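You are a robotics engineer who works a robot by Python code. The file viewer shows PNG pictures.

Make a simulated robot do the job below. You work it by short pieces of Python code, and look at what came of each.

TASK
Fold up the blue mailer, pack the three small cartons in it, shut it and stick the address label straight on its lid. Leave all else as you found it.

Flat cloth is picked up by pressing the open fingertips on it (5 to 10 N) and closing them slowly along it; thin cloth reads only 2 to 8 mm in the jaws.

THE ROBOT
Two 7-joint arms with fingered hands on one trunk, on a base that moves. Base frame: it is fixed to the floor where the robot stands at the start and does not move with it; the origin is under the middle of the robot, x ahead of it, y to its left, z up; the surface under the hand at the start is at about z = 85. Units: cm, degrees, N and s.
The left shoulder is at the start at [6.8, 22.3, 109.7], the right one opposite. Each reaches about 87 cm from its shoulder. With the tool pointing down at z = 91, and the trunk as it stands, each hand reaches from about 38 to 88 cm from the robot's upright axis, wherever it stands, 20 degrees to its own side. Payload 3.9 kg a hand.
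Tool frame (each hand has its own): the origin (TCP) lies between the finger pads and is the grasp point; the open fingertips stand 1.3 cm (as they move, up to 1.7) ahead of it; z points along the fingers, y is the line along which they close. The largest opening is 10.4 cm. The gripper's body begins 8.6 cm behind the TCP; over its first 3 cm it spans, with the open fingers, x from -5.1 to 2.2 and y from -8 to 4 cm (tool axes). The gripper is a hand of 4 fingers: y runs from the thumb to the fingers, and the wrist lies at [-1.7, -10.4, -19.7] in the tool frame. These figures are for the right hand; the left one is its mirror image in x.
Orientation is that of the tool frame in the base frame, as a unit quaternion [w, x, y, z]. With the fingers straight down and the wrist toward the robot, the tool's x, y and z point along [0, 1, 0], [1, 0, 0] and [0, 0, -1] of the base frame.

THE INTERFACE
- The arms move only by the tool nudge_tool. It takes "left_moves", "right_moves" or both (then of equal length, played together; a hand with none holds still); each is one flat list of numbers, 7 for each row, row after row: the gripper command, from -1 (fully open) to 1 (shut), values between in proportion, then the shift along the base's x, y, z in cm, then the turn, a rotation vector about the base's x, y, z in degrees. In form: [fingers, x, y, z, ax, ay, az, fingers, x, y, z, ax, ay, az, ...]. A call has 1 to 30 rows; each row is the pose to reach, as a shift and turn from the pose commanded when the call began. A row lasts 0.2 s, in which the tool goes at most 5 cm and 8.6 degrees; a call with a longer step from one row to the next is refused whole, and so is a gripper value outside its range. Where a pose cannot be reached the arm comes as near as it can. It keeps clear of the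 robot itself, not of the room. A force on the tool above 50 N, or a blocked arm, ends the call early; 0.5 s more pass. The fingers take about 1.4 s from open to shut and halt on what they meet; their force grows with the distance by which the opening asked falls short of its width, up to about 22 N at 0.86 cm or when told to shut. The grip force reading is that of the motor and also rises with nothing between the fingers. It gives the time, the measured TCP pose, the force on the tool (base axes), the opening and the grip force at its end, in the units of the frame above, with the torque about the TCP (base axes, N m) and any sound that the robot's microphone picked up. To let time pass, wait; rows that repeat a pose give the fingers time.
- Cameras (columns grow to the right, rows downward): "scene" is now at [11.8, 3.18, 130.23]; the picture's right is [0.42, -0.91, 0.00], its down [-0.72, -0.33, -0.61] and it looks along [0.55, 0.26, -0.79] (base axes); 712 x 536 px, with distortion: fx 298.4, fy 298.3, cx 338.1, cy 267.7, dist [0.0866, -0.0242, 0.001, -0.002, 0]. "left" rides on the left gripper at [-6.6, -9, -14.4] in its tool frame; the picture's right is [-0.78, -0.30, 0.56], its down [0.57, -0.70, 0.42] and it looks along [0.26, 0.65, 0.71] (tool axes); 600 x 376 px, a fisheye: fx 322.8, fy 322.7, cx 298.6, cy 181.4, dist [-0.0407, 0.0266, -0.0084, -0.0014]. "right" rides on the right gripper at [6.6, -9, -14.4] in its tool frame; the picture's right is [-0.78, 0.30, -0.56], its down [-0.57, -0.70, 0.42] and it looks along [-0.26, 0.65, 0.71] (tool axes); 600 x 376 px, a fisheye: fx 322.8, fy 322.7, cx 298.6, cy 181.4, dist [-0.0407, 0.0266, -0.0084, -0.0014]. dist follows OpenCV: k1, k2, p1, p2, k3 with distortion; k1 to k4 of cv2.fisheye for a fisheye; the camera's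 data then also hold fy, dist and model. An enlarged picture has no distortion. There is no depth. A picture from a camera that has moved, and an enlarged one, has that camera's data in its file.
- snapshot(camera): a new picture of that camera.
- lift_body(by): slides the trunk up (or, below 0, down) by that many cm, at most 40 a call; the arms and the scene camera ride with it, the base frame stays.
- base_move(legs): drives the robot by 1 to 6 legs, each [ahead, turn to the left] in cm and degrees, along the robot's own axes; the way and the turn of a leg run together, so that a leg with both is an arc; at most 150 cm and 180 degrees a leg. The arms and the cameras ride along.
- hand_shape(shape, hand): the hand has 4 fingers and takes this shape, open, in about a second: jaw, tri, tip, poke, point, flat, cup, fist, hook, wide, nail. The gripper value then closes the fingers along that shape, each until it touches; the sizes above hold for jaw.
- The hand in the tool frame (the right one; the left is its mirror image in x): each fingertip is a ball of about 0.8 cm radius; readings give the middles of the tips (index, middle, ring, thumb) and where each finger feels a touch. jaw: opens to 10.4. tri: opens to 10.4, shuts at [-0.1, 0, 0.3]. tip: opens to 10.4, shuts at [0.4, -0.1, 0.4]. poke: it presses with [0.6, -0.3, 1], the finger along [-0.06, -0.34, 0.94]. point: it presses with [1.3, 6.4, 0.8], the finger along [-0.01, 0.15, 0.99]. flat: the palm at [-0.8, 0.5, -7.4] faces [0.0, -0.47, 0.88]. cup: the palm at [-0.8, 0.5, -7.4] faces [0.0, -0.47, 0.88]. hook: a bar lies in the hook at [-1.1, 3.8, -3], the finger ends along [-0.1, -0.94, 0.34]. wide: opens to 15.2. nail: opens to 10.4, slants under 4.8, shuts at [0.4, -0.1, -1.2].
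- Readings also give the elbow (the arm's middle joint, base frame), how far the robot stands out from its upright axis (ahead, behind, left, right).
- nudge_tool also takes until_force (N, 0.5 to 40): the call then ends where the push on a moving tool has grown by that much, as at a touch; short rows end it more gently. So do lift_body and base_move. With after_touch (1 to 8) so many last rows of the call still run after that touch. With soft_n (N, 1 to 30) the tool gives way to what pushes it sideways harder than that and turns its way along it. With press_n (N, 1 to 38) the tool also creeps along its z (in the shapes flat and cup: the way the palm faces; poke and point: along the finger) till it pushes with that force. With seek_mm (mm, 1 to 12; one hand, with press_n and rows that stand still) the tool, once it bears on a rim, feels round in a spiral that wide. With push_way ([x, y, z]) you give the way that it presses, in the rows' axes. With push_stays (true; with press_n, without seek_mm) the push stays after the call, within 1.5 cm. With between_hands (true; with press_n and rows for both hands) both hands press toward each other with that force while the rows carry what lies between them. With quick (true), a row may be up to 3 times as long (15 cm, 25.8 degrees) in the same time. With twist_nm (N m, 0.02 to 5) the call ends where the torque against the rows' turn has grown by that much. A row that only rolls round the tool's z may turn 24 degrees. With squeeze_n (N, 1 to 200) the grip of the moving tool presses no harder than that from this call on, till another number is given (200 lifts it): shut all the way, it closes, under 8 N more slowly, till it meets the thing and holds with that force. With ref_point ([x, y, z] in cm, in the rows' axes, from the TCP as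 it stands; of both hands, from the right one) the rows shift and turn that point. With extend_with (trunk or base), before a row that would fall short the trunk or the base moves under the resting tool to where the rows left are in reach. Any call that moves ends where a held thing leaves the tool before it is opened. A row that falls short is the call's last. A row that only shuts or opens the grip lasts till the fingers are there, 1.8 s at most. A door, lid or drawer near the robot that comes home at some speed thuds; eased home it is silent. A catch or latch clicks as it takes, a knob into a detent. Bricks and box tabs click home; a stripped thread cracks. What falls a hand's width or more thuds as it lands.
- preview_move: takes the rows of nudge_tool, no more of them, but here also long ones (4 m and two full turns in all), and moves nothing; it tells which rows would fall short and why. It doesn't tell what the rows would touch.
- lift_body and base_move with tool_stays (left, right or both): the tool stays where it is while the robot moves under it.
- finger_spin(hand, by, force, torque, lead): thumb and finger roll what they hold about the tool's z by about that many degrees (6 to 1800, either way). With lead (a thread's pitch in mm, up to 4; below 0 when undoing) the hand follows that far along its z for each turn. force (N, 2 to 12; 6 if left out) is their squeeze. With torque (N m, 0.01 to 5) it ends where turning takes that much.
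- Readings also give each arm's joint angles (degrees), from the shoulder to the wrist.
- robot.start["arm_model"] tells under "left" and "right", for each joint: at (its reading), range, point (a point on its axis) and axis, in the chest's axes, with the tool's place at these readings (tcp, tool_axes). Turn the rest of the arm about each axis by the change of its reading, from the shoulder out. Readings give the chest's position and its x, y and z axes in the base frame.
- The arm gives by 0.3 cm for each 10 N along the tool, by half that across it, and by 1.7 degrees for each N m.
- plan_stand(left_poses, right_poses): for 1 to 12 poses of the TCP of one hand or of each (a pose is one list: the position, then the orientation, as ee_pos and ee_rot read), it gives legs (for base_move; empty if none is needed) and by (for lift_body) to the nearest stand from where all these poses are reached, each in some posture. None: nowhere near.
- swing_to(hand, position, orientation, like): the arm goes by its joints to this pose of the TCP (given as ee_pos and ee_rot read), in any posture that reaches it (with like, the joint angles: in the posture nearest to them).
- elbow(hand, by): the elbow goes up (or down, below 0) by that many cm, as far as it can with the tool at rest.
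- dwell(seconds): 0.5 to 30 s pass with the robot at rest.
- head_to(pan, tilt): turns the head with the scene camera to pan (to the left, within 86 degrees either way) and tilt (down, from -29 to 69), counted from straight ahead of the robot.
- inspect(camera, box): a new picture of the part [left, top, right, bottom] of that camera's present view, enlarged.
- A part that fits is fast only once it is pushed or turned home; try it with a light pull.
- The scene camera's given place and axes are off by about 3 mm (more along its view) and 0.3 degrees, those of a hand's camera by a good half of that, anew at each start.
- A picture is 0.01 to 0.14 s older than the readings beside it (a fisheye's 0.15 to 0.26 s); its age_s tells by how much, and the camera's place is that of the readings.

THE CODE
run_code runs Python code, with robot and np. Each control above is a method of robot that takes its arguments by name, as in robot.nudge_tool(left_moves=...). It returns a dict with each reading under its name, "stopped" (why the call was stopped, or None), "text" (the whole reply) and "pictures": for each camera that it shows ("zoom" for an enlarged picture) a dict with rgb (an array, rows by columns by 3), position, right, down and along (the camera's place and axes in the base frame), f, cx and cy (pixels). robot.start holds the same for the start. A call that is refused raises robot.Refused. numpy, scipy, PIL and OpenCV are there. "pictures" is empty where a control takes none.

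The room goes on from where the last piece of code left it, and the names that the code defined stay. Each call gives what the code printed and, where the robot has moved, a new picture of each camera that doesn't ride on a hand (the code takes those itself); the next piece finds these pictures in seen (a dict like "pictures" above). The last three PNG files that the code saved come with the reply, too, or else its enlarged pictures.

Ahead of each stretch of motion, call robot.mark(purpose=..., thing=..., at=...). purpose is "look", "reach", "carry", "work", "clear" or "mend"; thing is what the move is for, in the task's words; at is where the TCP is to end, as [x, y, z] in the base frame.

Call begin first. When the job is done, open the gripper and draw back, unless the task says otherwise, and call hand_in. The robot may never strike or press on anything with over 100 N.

Request:
begin()

```text
The code runs in /workdir/runs/start0.
clock: 0.0
left_ee_pos: [38.13, 47.26, 102.58]
left_ee_rot: [0.0, 0.707, 0.707, 0.001]
left_contact_force: [-0.2, -0.3, 0.5]
left_ft_torque: [0.0, 0.04, -0.02]
left_width: 10.37
left_grip_force: 0.1
left_shape: jaw
left_fingertips: [[-1.26, 5.89, 0.27], [1.09, 5.99, 0.45], [3.52, 5.99, 0.02], [0.02, -5.93, 0.11]]
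left_joint angles: [-5.8, 53.0, 50.1, 133.2, 72.0, -108.3, 11.8]
left_elbow: [6.49, 46.98, 94.15]
right_ee_pos: [58.04, 8.49, 112.7]
right_ee_rot: [0.0, 0.707, 0.707, 0.0]
right_contact_force: [0.2, 0.5, 0.1]
right_ft_torque: [0.01, 0.0, 0.02]
right_width: 10.35
right_grip_force: 0.2
right_shape: jaw
right_fingertips: [[1.27, 5.88, 0.25], [-1.11, 5.95, 0.4], [-3.46, 5.91, -0.01], [0.05, -6.01, 0.07]]
right_joint angles: [102.9, 31.5, -55.7, 71.3, -113.5, 95.7, -122.8]
right_elbow: [36.27, -23.49, 120.96]
trunk travel left (down, up): [-55.0, 39.0]
robot x, y, heading: [0.05, -0.11, -0.0]
stands out: [65.8, 23.5, 53.9, 31.2]
chest position: [0.04, 0.04, 109.75]
chest axes: [[1.0, 0.0, -0.0002], [0.0, 1.0, -0.0002], [0.0002, 0.0002, 1.0]]
head pan, tilt: [25.0, 52.4]
at 0 s; pictures: scene
```

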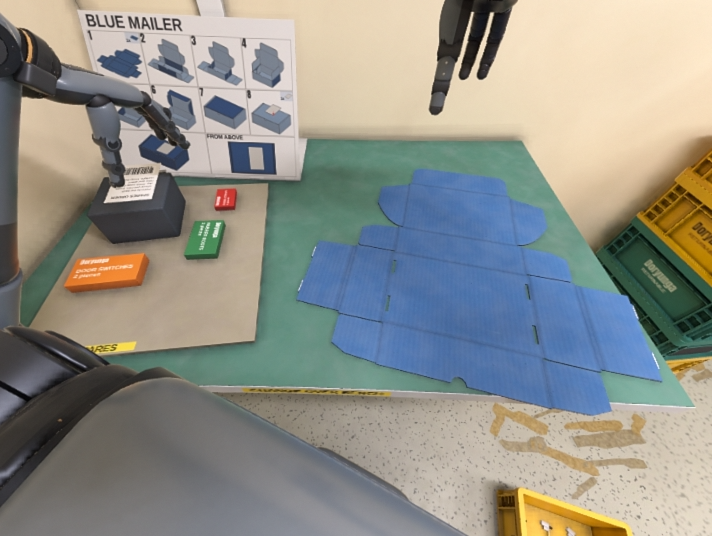

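```python
import numpy as np, cv2
from PIL import Image
print(robot.start.keys())
p=robot.start['pictures']['scene']
print({k:v for k,v in p.items() if k!='rgb'})
r=robot.inspect(camera='scene',box=[70,0,310,190])
Image.fromarray(r['pictures']['zoom']['rgb']).save('a.png')
print({k:v for k,v in r['pictures']['zoom'].items() if k!='rgb'}, r['pictures']['zoom']['rgb'].shape)
r=robot.inspect(camera='scene',box=[280,150,680,430])
Image.fromarray(r['pictures']['zoom']['rgb']).save('b.png')
r=robot.inspect(camera='scene',box=[40,140,280,320])
Image.fromarray(r['pictures']['zoom']['rgb']).save('c.png')
print(robot.start['arm_model'])
```

```text
dict_keys(['stopped', 'text', 'clock', 'left_ee_pos', 'left_ee_rot', 'left_contact_force', 'left_ft_torque', 'left_width', 'left_grip_force', 'left_shape', 'left_fingertips', 'left_joint angles', 'left_elbow', 'right_ee_pos', 'right_ee_rot', 'right_contact_force', 'right_ft_torque', 'right_width', 'right_grip_force', 'right_shape', 'right_fingertips', 'right_joint angles', 'right_elbow', 'trunk travel left (down, up)', 'robot x, y, heading', 'stands out', 'chest position', 'chest axes', 'head pan, tilt', 'pictures', 'arm_model'])
{'position': array([ 11.8 ,   3.18, 130.23]), 'right': array([ 4.224e-01, -9.064e-01,  1.000e-04]), 'down': array([-0.7178, -0.3346, -0.6106]), 'along': array([ 0.5534,  0.2578, -0.792 ]), 'f': 298.4, 'cx': 338.1, 'cy': 267.7, 'fy': 298.3, 'dist': array([ 0.0866, -0.0242,  0.001 , -0.002 ,  0.    ]), 'model': 'radial', 'age_s': 0.049}
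{'position': array([ 11.8 ,   3.18, 130.23]), 'right': array([ 4.224e-01, -9.064e-01,  1.000e-04]), 'down': array([-0.7178, -0.3346, -0.6106]), 'along': array([ 0.5534,  0.2578, -0.792 ]), 'f': 885.8, 'cx': 771.2, 'cy': 758.0, 'age_s': 0.049} (539, 712, 3)
{'left': {'at': [-5.75, 53.0, 50.13, 133.18, 72.0, -108.28, 11.82], 'range': [[-66.0, 170.0], [-23.0, 147.0], [-147.0, 147.0], [2.0, 144.0], [-164.0, 164.0], [-115.0, 115.0], [-172.0, 172.0]], 'point': [[6.98, 15.34, 0.01], [6.78, 22.28, 0.02], [6.07, 29.2, -5.16], [6.46, 46.78, -15.63], [13.71, 47.37, -6.97], [27.55, 48.89, 12.56], [30.86, 48.89, 8.16]], 'axis': [[0.0, -0.9553, -0.2957], [0.995, 0.0296, -0.0956], [0.0812, -0.7975, 0.5978], [0.7262, -0.3635, -0.5836], [-0.5534, 0.1946, -0.8099], [-0.1636, -0.9788, -0.1234], [-0.6019, -0.0001, 0.7986]], 'slides': [False, False, False, False, False, False, False], 'tcp': [37.99, 47.21, -7.1], 'tool_axes': [[0.0, 1.0, 0.0001], [1.0, 0.0, 0.0001], [0.0001, 0.0001, -1.0]]}, 'right': {'at': [102.94, 31.45, -55.74, 71.33, -113.51, 95.67, -122.8], 'range': [[-66.0, 170.0], [-23.0, 147.0], [-147.0, 147.0], [2.0, 144.0], [-164.0, 164.0], [-115.0, 115.0], [-172.0, 172.0]], 'point': [[6.98, -15.37, 0.01], [8.98, -21.58, 2.41], [17.18, -23.07, 4.84], [36.51, -23.73, 11.5], [43.15, -15.99, 16.37], [47.62, 6.73, 22.61], [50.93, 6.73, 18.22]], 'axis': [[0.0, -0.9554, 0.2954], [0.2241, -0.2879, -0.9311], [0.9445, -0.1713, 0.2803], [-0.3204, -0.2925, 0.901], [0.3709, 0.8365, 0.4034], [-0.6715, 0.5416, -0.5057], [0.6017, 0.0004, -0.7987]], 'slides': [False, False, False, False, False, False, False], 'tcp': [58.06, 8.42, 2.96], 'tool_axes': [[-0.0002, 1.0, 0.0003], [1.0, 0.0002, -0.0001], [-0.0001, 0.0003, -1.0]]}}
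at 0 s; pictures: a.png, b.png, c.png
```

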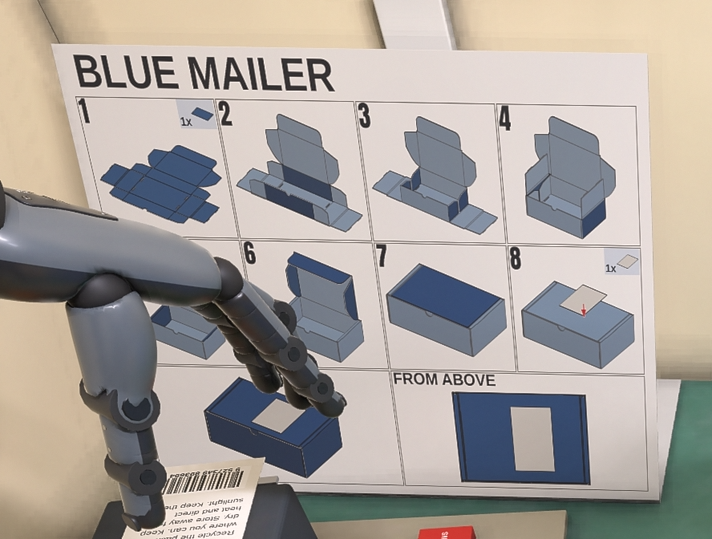

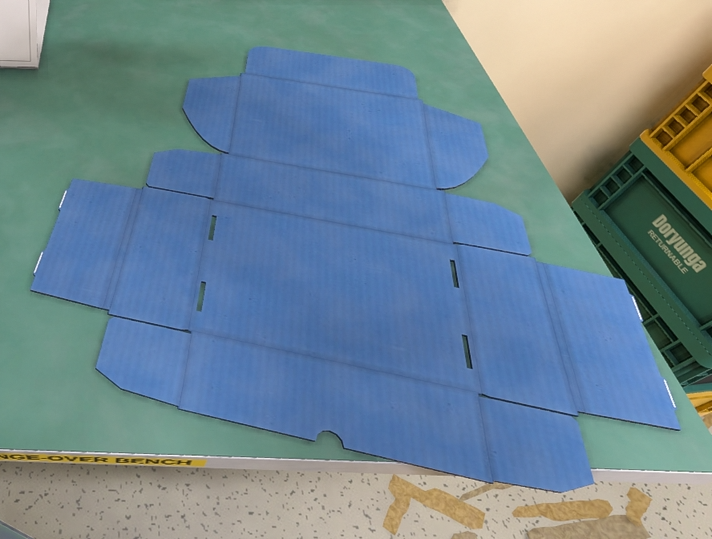

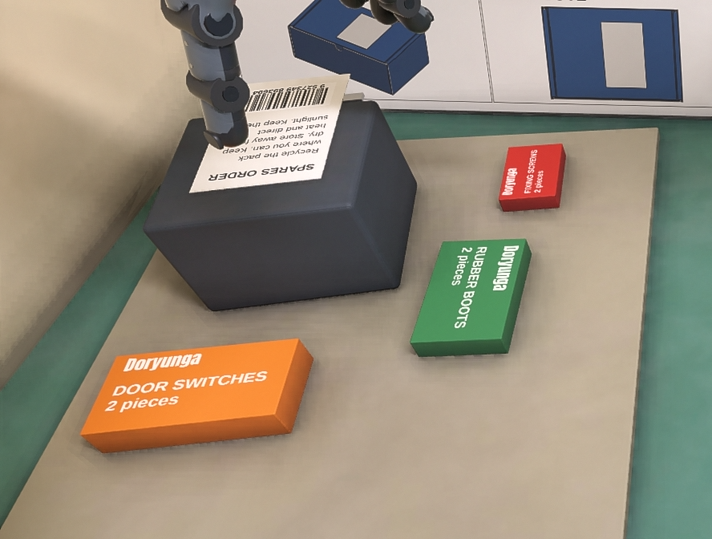

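```python
def zoom(cam,box,name=None):
    r=robot.inspect(camera=cam,box=box)
    z=r['pictures']['zoom']
    if name: Image.fromarray(z['rgb']).save(name)
    return z
zoom('scene',[85,25,200,105],'a.png');
zoom('scene',[185,25,305,105],'b.png');
zoom('scene',[130,80,305,180],'c.png');
```

```text
at 0 s; pictures: a.png, b.png, c.png
```

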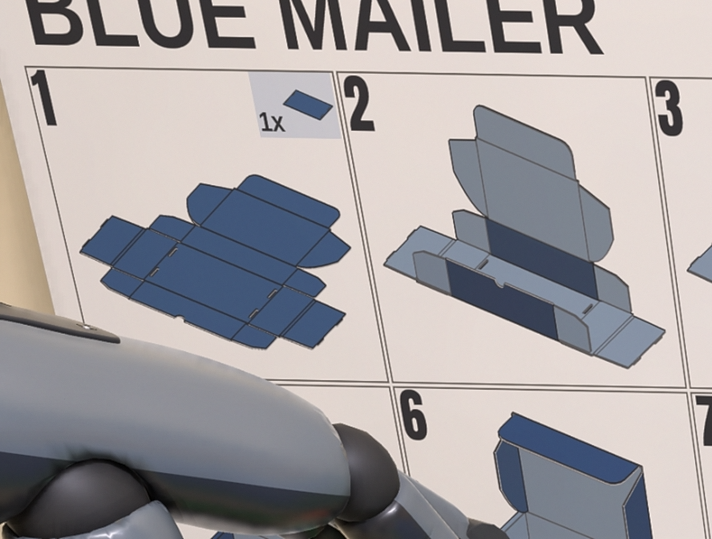

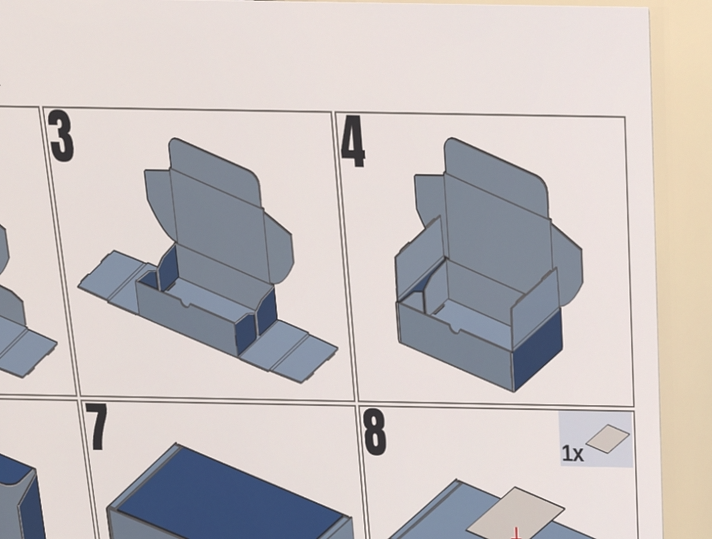

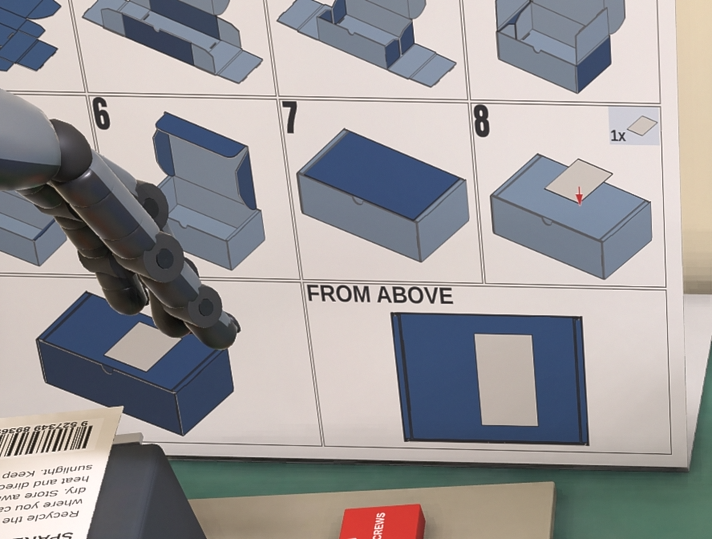

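```python
def snap(cam,name=None):
    r=robot.snapshot(camera=cam)
    z=r['pictures'][cam]
    if name: Image.fromarray(z['rgb']).save(name)
    return z
L0=snap('left','a.png');R0=snap('right','b.png')
for z in (L0,R0): print({k:v for k,v in z.items() if k!='rgb'})
S0=snap('scene')
```

```text
{'position': array([ 29.05,  40.72, 116.85]), 'right': array([-0.2956, -0.7755, -0.5578]), 'down': array([-0.7001,  0.5731, -0.4259]), 'along': array([ 0.65  ,  0.2646, -0.7124]), 'f': 322.8, 'cx': 298.6, 'cy': 181.4, 'fy': 322.7, 'dist': array([-0.0407,  0.0266, -0.0084, -0.0014]), 'model': 'fisheye', 'age_s': 0.175}
{'position': array([ 49.17,  15.08, 127.06]), 'right': array([ 0.2971, -0.7758,  0.5566]), 'down': array([-0.7009, -0.5731, -0.4245]), 'along': array([ 0.6484, -0.2639, -0.7141]), 'f': 322.8, 'cx': 298.6, 'cy': 181.4, 'fy': 322.7, 'dist': array([-0.0407,  0.0266, -0.0084, -0.0014]), 'model': 'fisheye', 'age_s': 0.188}
at 0 s; pictures: a.png, b.png
```

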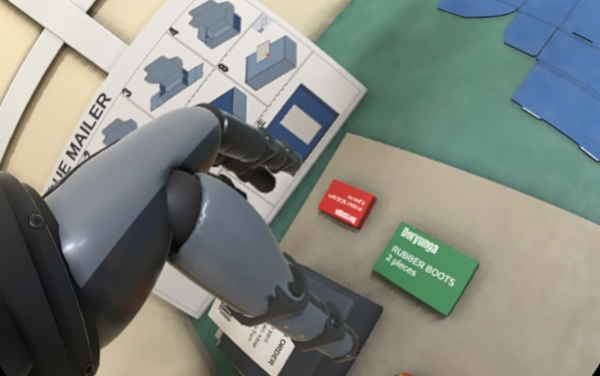

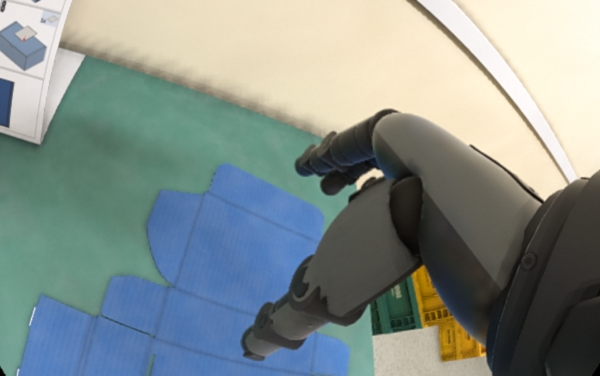

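```python
import numpy as np, cv2
from PIL import Image, ImageDraw
from scipy.spatial.transform import Rotation as Rot
def proj(c,P):
    P=np.atleast_2d(np.array(P,float))-c['position']
    X=P@c['right'];Y=P@c['down'];Z=P@c['along']
    x=X/Z;y=Y/Z
    m=c.get('model');fy=c.get('fy',c['f'])
    if m=='radial':
        k1,k2,p1,p2,k3=c['dist'];r2=x*x+y*y;s=1+k1*r2+k2*r2**2+k3*r2**3
        xd=x*s+2*p1*x*y+p2*(r2+2*x*x);yd=y*s+p1*(r2+2*y*y)+2*p2*x*y
    elif m=='fisheye':
        k=c['dist'];r=np.hypot(X,Y);t=np.arctan2(r,Z);td=t*(1+k[0]*t**2+k[1]*t**4+k[2]*t**6+k[3]*t**8)
        xd=td*X/np.maximum(r,1e-9);yd=td*Y/np.maximum(r,1e-9)
    else: xd,yd=x,y
    return np.stack([c['f']*xd+c['cx'],fy*yd+c['cy']],1)
def ray(c,uv):
    uv=np.atleast_2d(np.array(uv,float));fy=c.get('fy',c['f'])
    K=np.array([[c['f'],0,c['cx']],[0,fy,c['cy']],[0,0,1]])
    m=c.get('model')
    if m=='radial': n=cv2.undistortPointsIter(uv.reshape(-1,1,2),K,np.array(c['dist']),None,None,(3,100,1e-9)).reshape(-1,2)
    elif m=='fisheye': n=cv2.fisheye.undistortPoints(uv.reshape(-1,1,2),K,np.array(c['dist'])).reshape(-1,2)
    else: n=(uv-[c['cx'],c['cy']])/[c['f'],fy]
    d=n[:,:1]*c['right']+n[:,1:]*c['down']+c['along']
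    return d/np.linalg.norm(d,axis=1,keepdims=True)
def onz(c,uv,z=85):
    d=ray(c,uv);t=(z-c['position'][2])/d[:,2]
    return c['position']+d*t[:,None]
def tri(obs):
    A=np.zeros((3,3));b=np.zeros(3)
    for c,uv in obs:
        d=ray(c,uv)[0];M=np.eye(3)-np.outer(d,d);A+=M;b+=M@c['position']
    p=np.linalg.solve(A,b)
    return p,[float(np.linalg.norm(np.cross(p-c['position'],ray(c,uv)[0]))) for c,uv in obs]
def ortho(c,x0,x1,y0,y1,z=85,s=12,grid=5,name=None):
    H=int((x1-x0)*s);W=int((y1-y0)*s)
    xs=x1-np.arange(H)/s;ys=y1-np.arange(W)/s
    X,Y=np.meshgrid(xs,ys,indexing='ij')
    uv=proj(c,np.stack([X.ravel(),Y.ravel(),np.full(X.size,z)],1)).astype(np.float32)
    im=cv2.remap(c['rgb'],uv[:,0].reshape(H,W),uv[:,1].reshape(H,W),cv2.INTER_CUBIC)
    im=np.ascontiguousarray(im)
    if grid:
        for x in np.arange(np.ceil(x0/grid)*grid,x1,grid):
            for y in np.arange(np.ceil(y0/grid)*grid,y1,grid):
                cv2.drawMarker(im,(int(round((y1-y)*s)),int(round((x1-x)*s))),(255,255,0),cv2.MARKER_CROSS,5)
            cv2.putText(im,'%g'%x,(0,int((x1-x)*s)+4),0,0.4,(255,255,255))
        for y in np.arange(np.ceil(y0/grid)*grid,y1,grid):
            cv2.putText(im,'%g'%y,(int((y1-y)*s)-8,10),0,0.4,(255,255,255))
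    if name: Image.fromarray(im).save(name)
    return im
ZB=zoom('scene',[280,150,680,430])
ortho(ZB,10,80,-42,32,85.2,14,name='a.png');
ortho(S0,10,90,-45,75,85.2,8,name='b.png');
ortho(R0,30,90,-30,40,85.2,12,name='c.png');
```

```text
at 0 s; pictures: a.png, b.png, c.png
```

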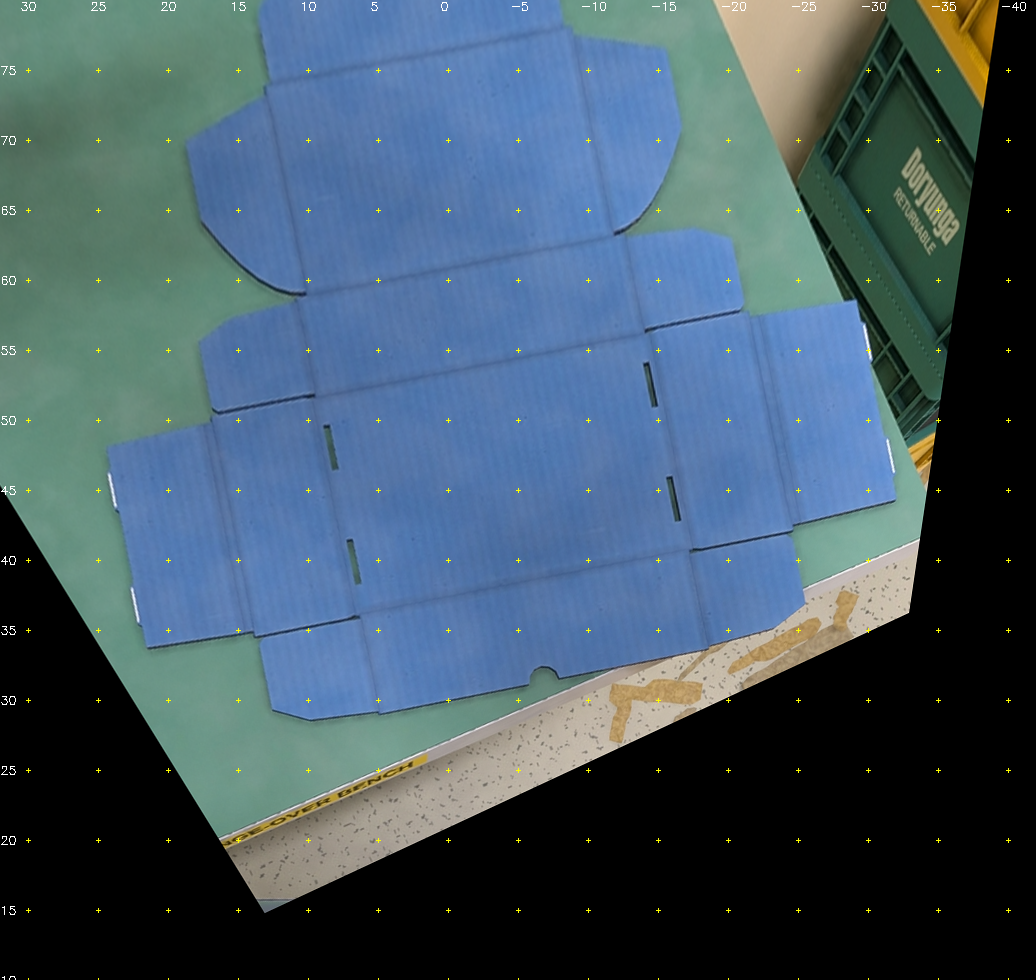

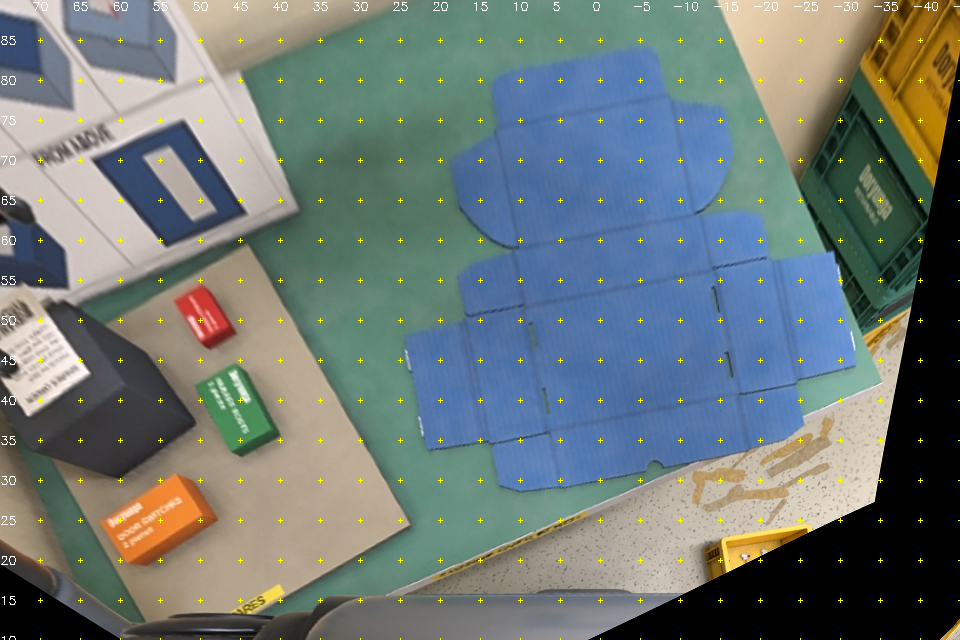

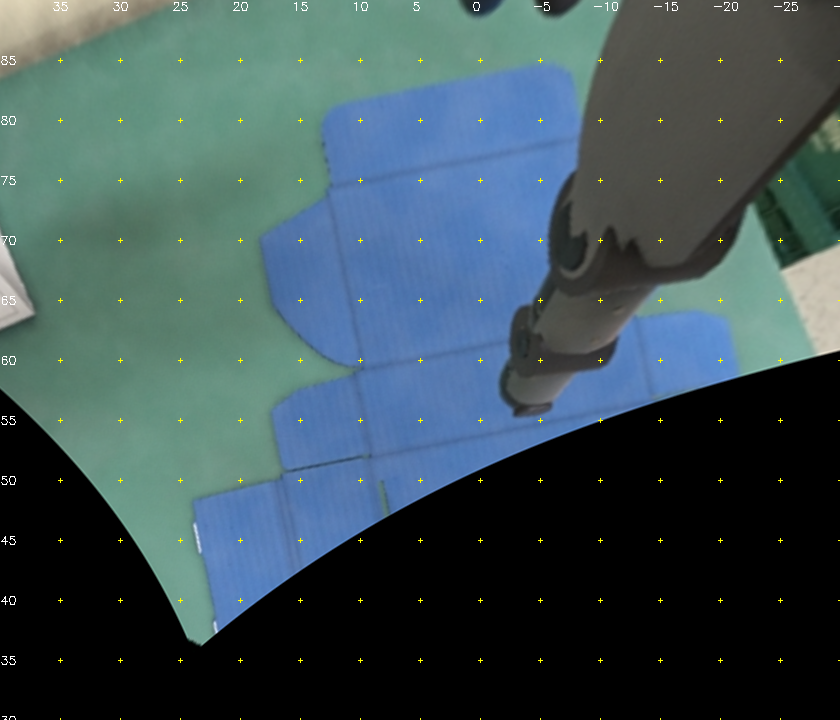

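```python
class Fr:
    def __init__(s,x,y,a,z=85.0): s.o=np.array([x,y,z]);s.a=a;s.R=Rot.from_euler('z',a,degrees=True).as_matrix()
    def w(s,p): return np.array(p,float)@s.R.T+s.o
    def l(s,p): return (np.array(p,float)-s.o)@s.R
    def d(s,v): return np.array(v,float)@s.R.T
def orthoF(cs,F,u0,u1,v0,v1,h=0.2,s=20,grid=2,name=None):
    H=int((u1-u0)*s);W=int((v1-v0)*s)
    us=u1-np.arange(H)/s;vs=v1-np.arange(W)/s
    U,V=np.meshgrid(us,vs,indexing='ij')
    P=F.w(np.stack([U.ravel(),V.ravel(),np.full(U.size,h)],1))
    out=np.zeros((H,W,3),np.uint8)
    if isinstance(cs,dict): cs=[cs]
    for c in cs:
        uv=proj(c,P).astype(np.float32)
        im=cv2.remap(c['rgb'],uv[:,0].reshape(H,W),uv[:,1].reshape(H,W),cv2.INTER_CUBIC)
        hh,ww=c['rgb'].shape[:2]
        ok=((uv[:,0]>2)&(uv[:,0]<ww-3)&(uv[:,1]>2)&(uv[:,1]<hh-3)&((P-c['position'])@c['along']>0)).reshape(H,W)
        out[ok]=im[ok]
    im=out
    if grid:
        for u in np.arange(np.ceil(u0/grid)*grid,u1,grid):
            for v in np.arange(np.ceil(v0/grid)*grid,v1,grid):
                cv2.circle(im,(int(round((v1-v)*s)),int(round((u1-u)*s))),1,(255,255,0),-1)
            cv2.putText(im,'%g'%u,(0,int((u1-u)*s)+4),0,0.4,(255,255,255))
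        for v in np.arange(np.ceil(v0/grid)*grid,v1,grid):
            cv2.putText(im,'%g'%v,(int((v1-v)*s)-8,10),0,0.4,(255,255,255))
    if name: Image.fromarray(im).save(name)
    return im
zs=[ZB]+[zoom('scene',b) for b in ([285,220,445,340],[310,290,470,410],[420,300,580,420],[520,270,680,390],[520,320,680,440],[360,155,560,305],[440,220,600,340])]
B=Fr(46.1,-3.9,11.1)
orthoF(zs,B,-18,18,-2,31,0.2,28,name='a.png');
orthoF(zs,B,-18,18,-31,2,0.2,28,name='b.png');
orthoF(zs,B,6,40,-21,21,0.2,24,name='c.png');
```

```text
at 0 s; pictures: a.png, b.png, c.png
```

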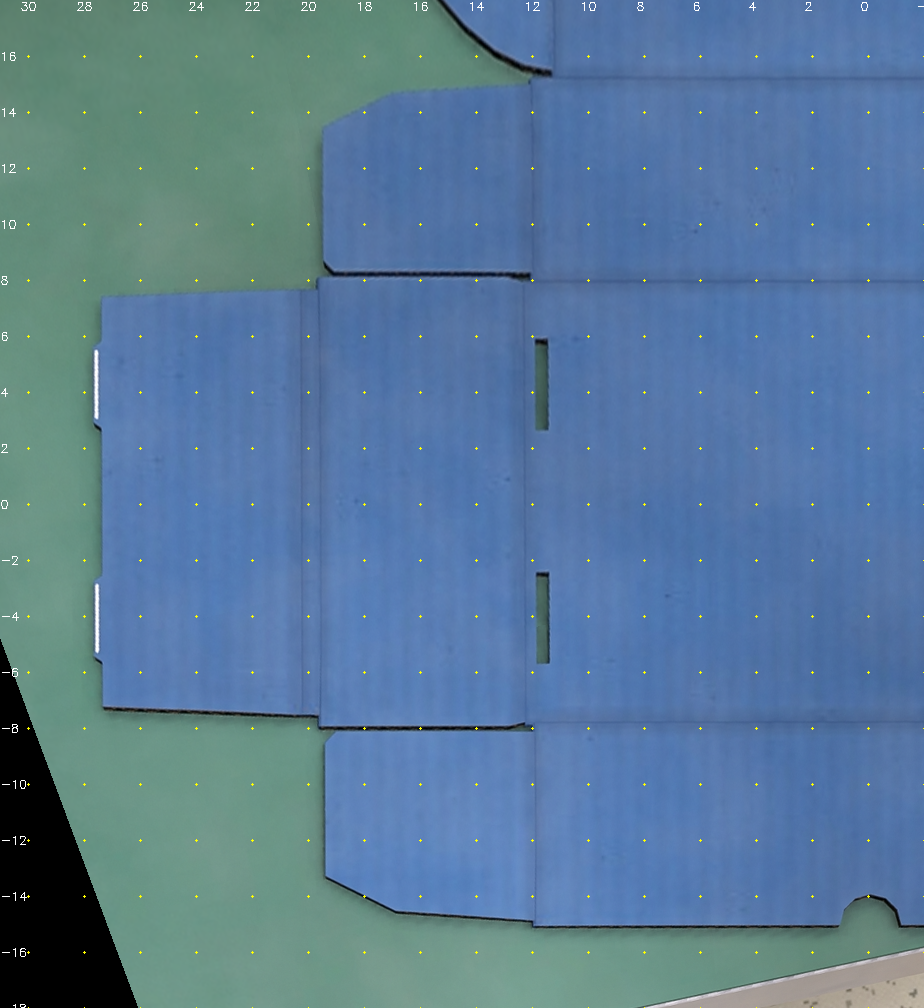

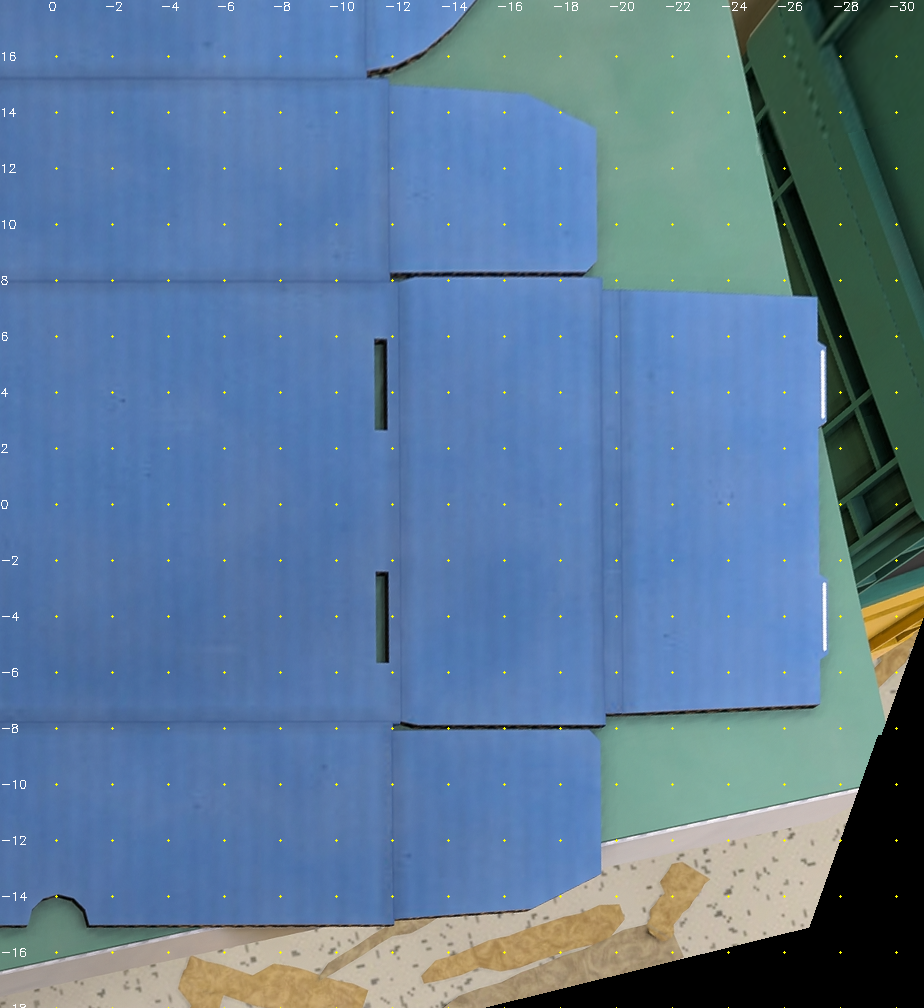

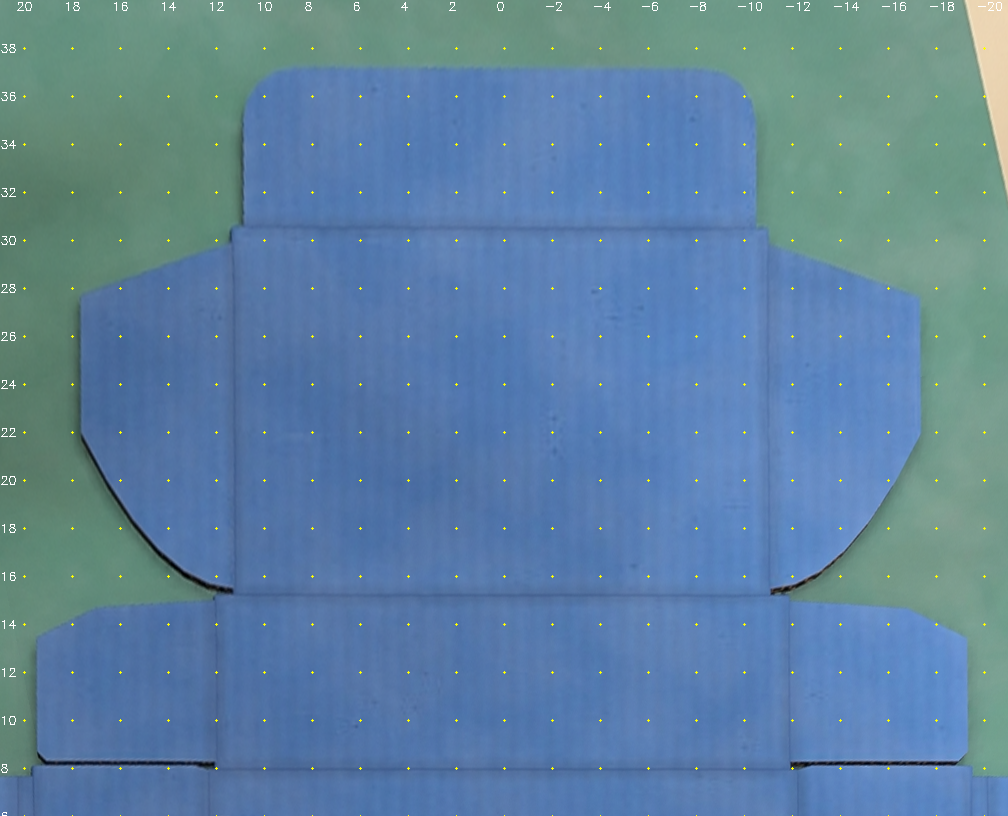

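```python
zoom('right',[220,280,340,370],'a.png');
zoom('scene',[400,0,540,120],'b.png');
zoom('scene',[90,90,210,200],'c.png');
```

```text
at 0 s; pictures: a.png, b.png, c.png
```

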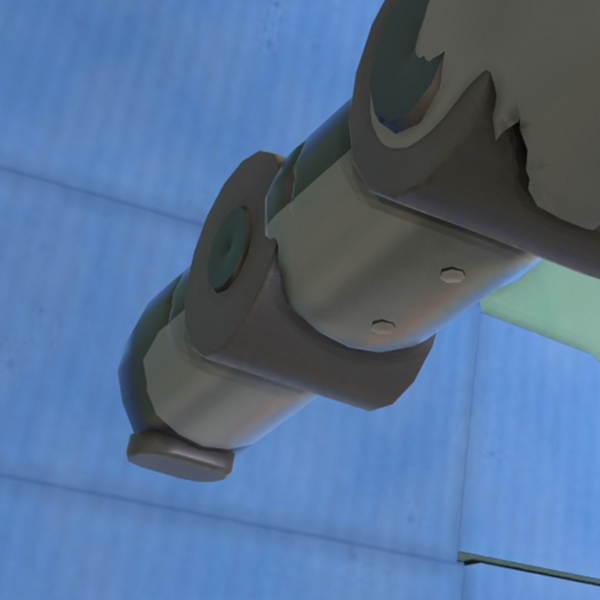

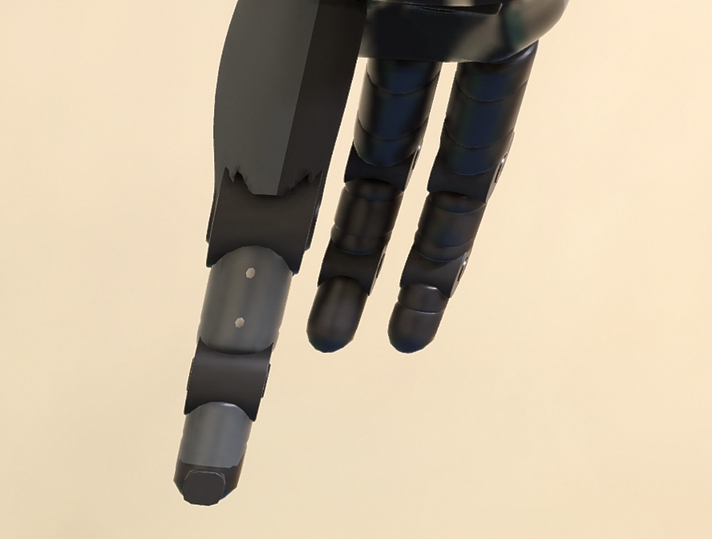

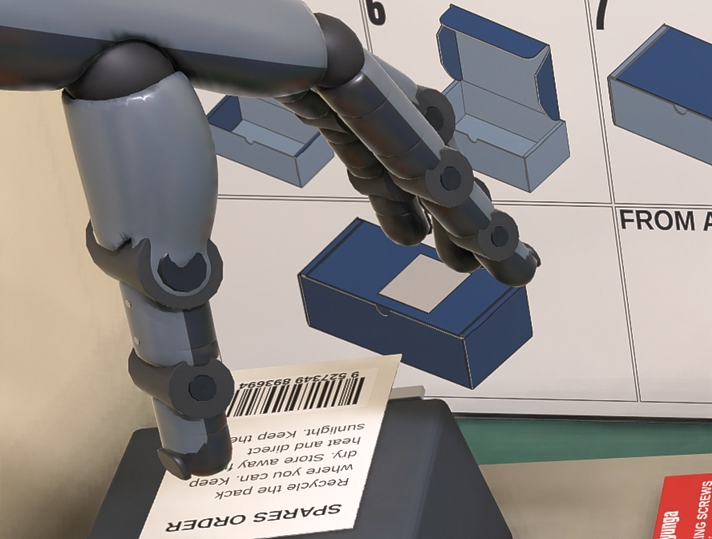

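```python
zoom('scene',[290,270,400,370],'a.png');
zoom('scene',[570,330,700,430],'b.png');
zoom('right',[280,100,420,210],'c.png');
```

```text
at 0 s; pictures: a.png, b.png, c.png
```

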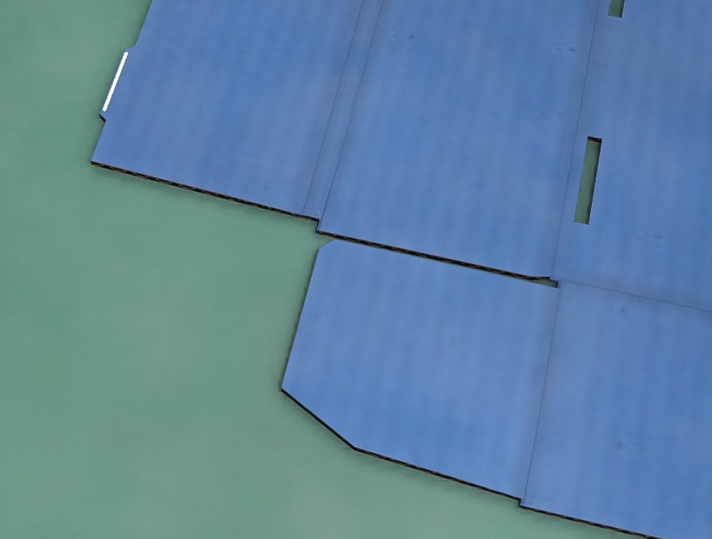

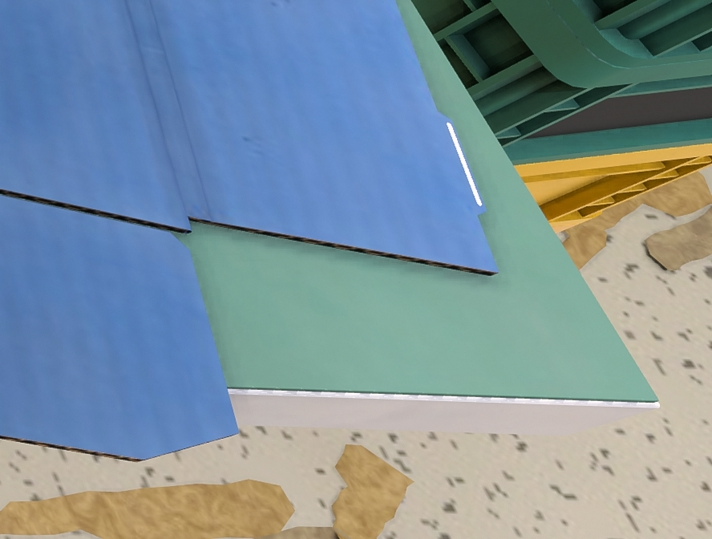

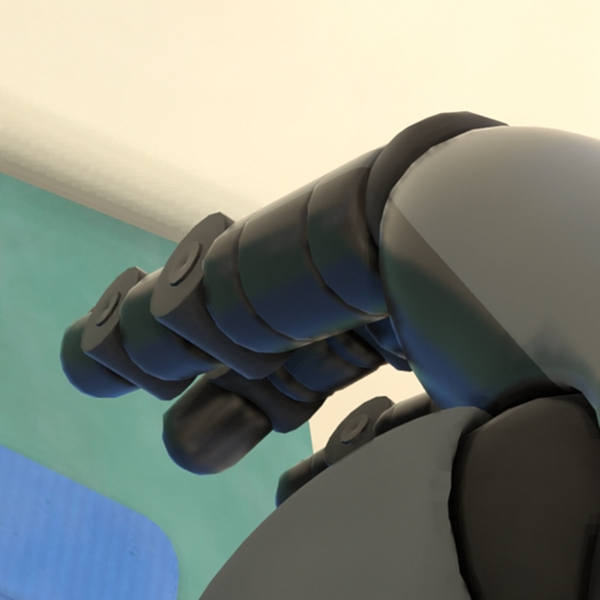

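```python
def qR(q): return Rot.from_quat([q[1],q[2],q[3],q[0]]).as_matrix()
def Rq(R):
    q=Rot.from_matrix(R).as_quat();q=np.array([q[3],q[0],q[1],q[2]]);return q if q[np.argmax(abs(q))]>0 else -q
st=robot.start
z=zoom('scene',[90,90,210,200])
RL=qR(st['left_ee_rot']);pL=np.array(st['left_ee_pos'])
def onplane(c,uv,p0,n):
    d=ray(c,uv);t=((p0-c['position'])@n)/(d@n);return c['position']+d*t[:,None]
for nm,uv,x in [('iMCP',(330,52),-1.26),('iPIP',(440,180),-1.26),('iDIP',(490,237),-1.26),('itip',(512,260),-1.26),('tbase',(140,75),0),('tMCP',(158,250),0),('tIP',(180,375),0),('ttip',(197,445),0),('tnail',(172,463),0),('inail',(535,258),-1.26),('palm top',(150,-5),-1.5)]:
    P=onplane(z,[uv],pL+RL[:,0]*x,RL[:,0])[0]
    print(nm,np.round((P-pL)@RL,2))
z=zoom('scene',[0,0,240,220],'a.png')
z=zoom('scene',[0,180,480,536],'b.png')
z=zoom('scene',[472,120,712,536],'c.png')
```

```text
iMCP [-1.26  2.79 -7.84]
iPIP [-1.26  4.41 -3.31]
iDIP [-1.26  5.28 -0.95]
itip [-1.26  5.72  0.1 ]
tbase [-0.   -1.86 -8.9 ]
tMCP [ 0.   -3.97 -5.07]
tIP [-0.   -5.38 -1.96]
ttip [ 0.   -6.11 -0.04]
tnail [-0.   -7.02 -0.02]
inail [-1.26  6.62  0.51]
palm top [ -1.5   -1.38 -10.96]
at 0 s; pictures: a.png, b.png, c.png
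```

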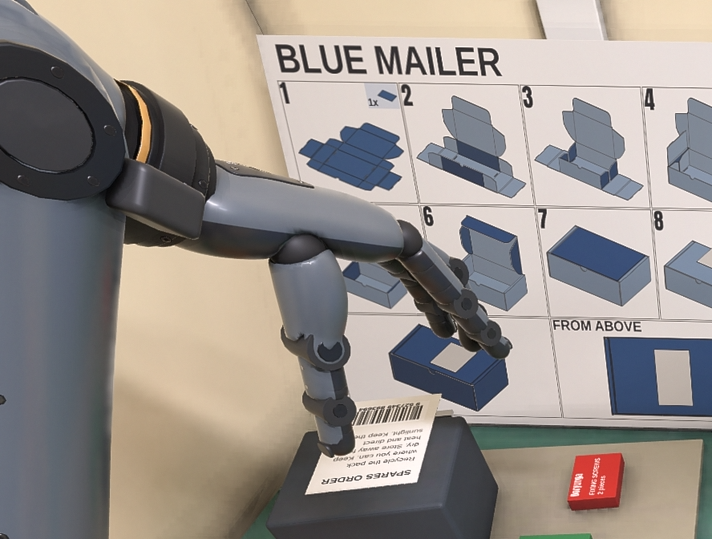

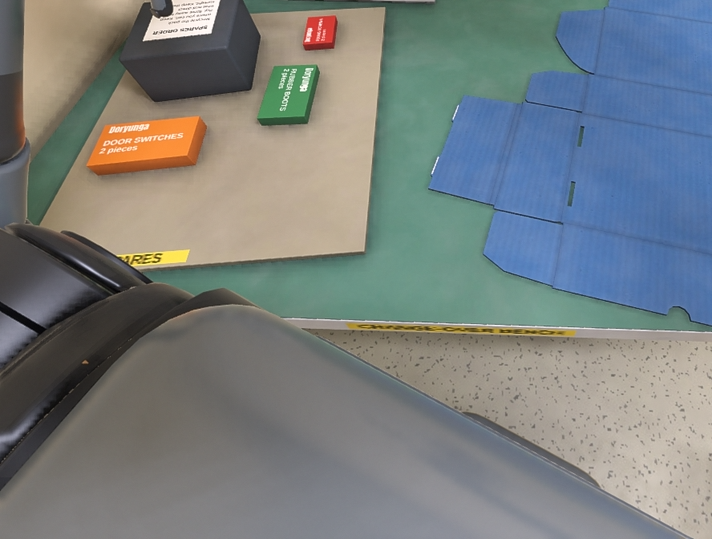

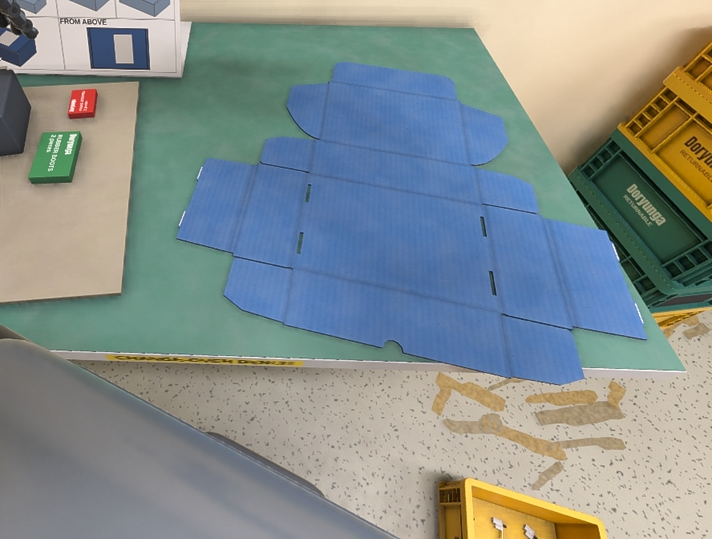

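```python
import time
AM=robot.start['arm_model']
def fk(hand,q,full=False):
    m=AM[hand];R=np.eye(3);t=np.zeros(3);pts=[];axs=[]
    for i in range(7):
        p=np.array(m['point'][i]);a=np.array(m['axis'][i]);a=a/np.linalg.norm(a)
        pts.append(R@p+t);axs.append(R@a)
        Ri=Rot.from_rotvec(a*np.radians(q[i]-m['at'][i])).as_matrix()
        t=R@(p-Ri@p)+t;R=R@Ri
    P=R@np.array(m['tcp'])+t;RR=R@np.array(m['tool_axes']).T
    return (P,RR,np.array(pts),np.array(axs)) if full else (P,RR)
for h in ('left','right'):
    P,RR,pts,axs=fk(h,st[h+'_joint angles'],True)
    print(h,P+st['chest position'],np.linalg.norm(pts[3]-pts[1]),np.linalg.norm(pts[5]-pts[3]))
print('table corners',onz(S0,[(695,406),(521,140),(307,138),(200,386)],85))
for zz in (0,12,20,30): print(zz,'floor crate',np.round(onz(S0,[(497,492),(521,488),(630,522)],zz),1)[:,:2].tolist())
for zz in (0,20,40,60): print(zz,'stack',np.round(onz(S0,[(680,378),(668,360),(597,252),(638,214),(711,152)],zz),1)[:,:2].tolist())
for zz in (0,20,40,60): print(zz,'stack R',np.round(onz(R0,[(373,335),(443,362),(486,357),(418,328)],zz),1)[:,:2].tolist())
print('base',onz(S0,[(340,437),(400,475)],20))
zoom('right',[350,230,530,376],'a.png');
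zoom('scene',[580,130,712,420],'b.png');
```

```text
left [ 38.0125417   47.24213487 102.61015911] 29.07361131120362 35.26919760924538
right [ 58.13019981   8.40220387 112.71769582] 29.07148930144345 34.273506435185844
table corners [[ 42.50587228 -35.44820775  85.        ]
 [104.15567244  -8.66015443  85.        ]
 [ 81.52362834  45.28720071  85.        ]
 [ 15.66255689  26.77651044  85.        ]]
0 floor crate [[38.9, -43.6], [43.6, -50.7], [49.6, -82.2]]
12 floor crate [[36.4, -39.3], [40.6, -45.8], [46.1, -74.3]]
20 floor crate [[34.7, -36.4], [38.7, -42.5], [43.8, -69.1]]
30 floor crate [[32.6, -32.9], [36.2, -38.3], [40.9, -62.5]]
0 stack [[110.5, -105.0], [117.4, -102.0], [172.9, -78.8], [216.3, -100.9], [311.0, -152.6]]
20 stack [[95.4, -88.4], [101.1, -85.9], [148.2, -66.2], [184.9, -84.9], [265.1, -128.7]]
40 stack [[80.2, -71.8], [84.9, -69.7], [123.4, -53.6], [153.5, -68.9], [219.1, -104.8]]
60 stack [[65.0, -55.1], [68.7, -53.5], [98.7, -41.0], [122.1, -52.9], [173.2, -80.8]]
0 stack R [[105.3, -107.6], [108.3, -183.6], [129.1, -257.4], [123.5, -147.2]]
20 stack R [[96.5, -88.3], [99.0, -152.3], [116.5, -214.5], [111.8, -121.7]]
40 stack R [[87.6, -68.9], [89.7, -121.0], [103.9, -171.6], [100.1, -96.1]]
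60 stack R [[78.8, -49.6], [80.4, -89.8], [91.3, -128.7], [88.4, -70.6]]
base [[ 27.32886469   9.6698288   20.        ]
 [ 26.26989883 -10.44297157  20.        ]]
at 0 s; pictures: a.png, b.png
```

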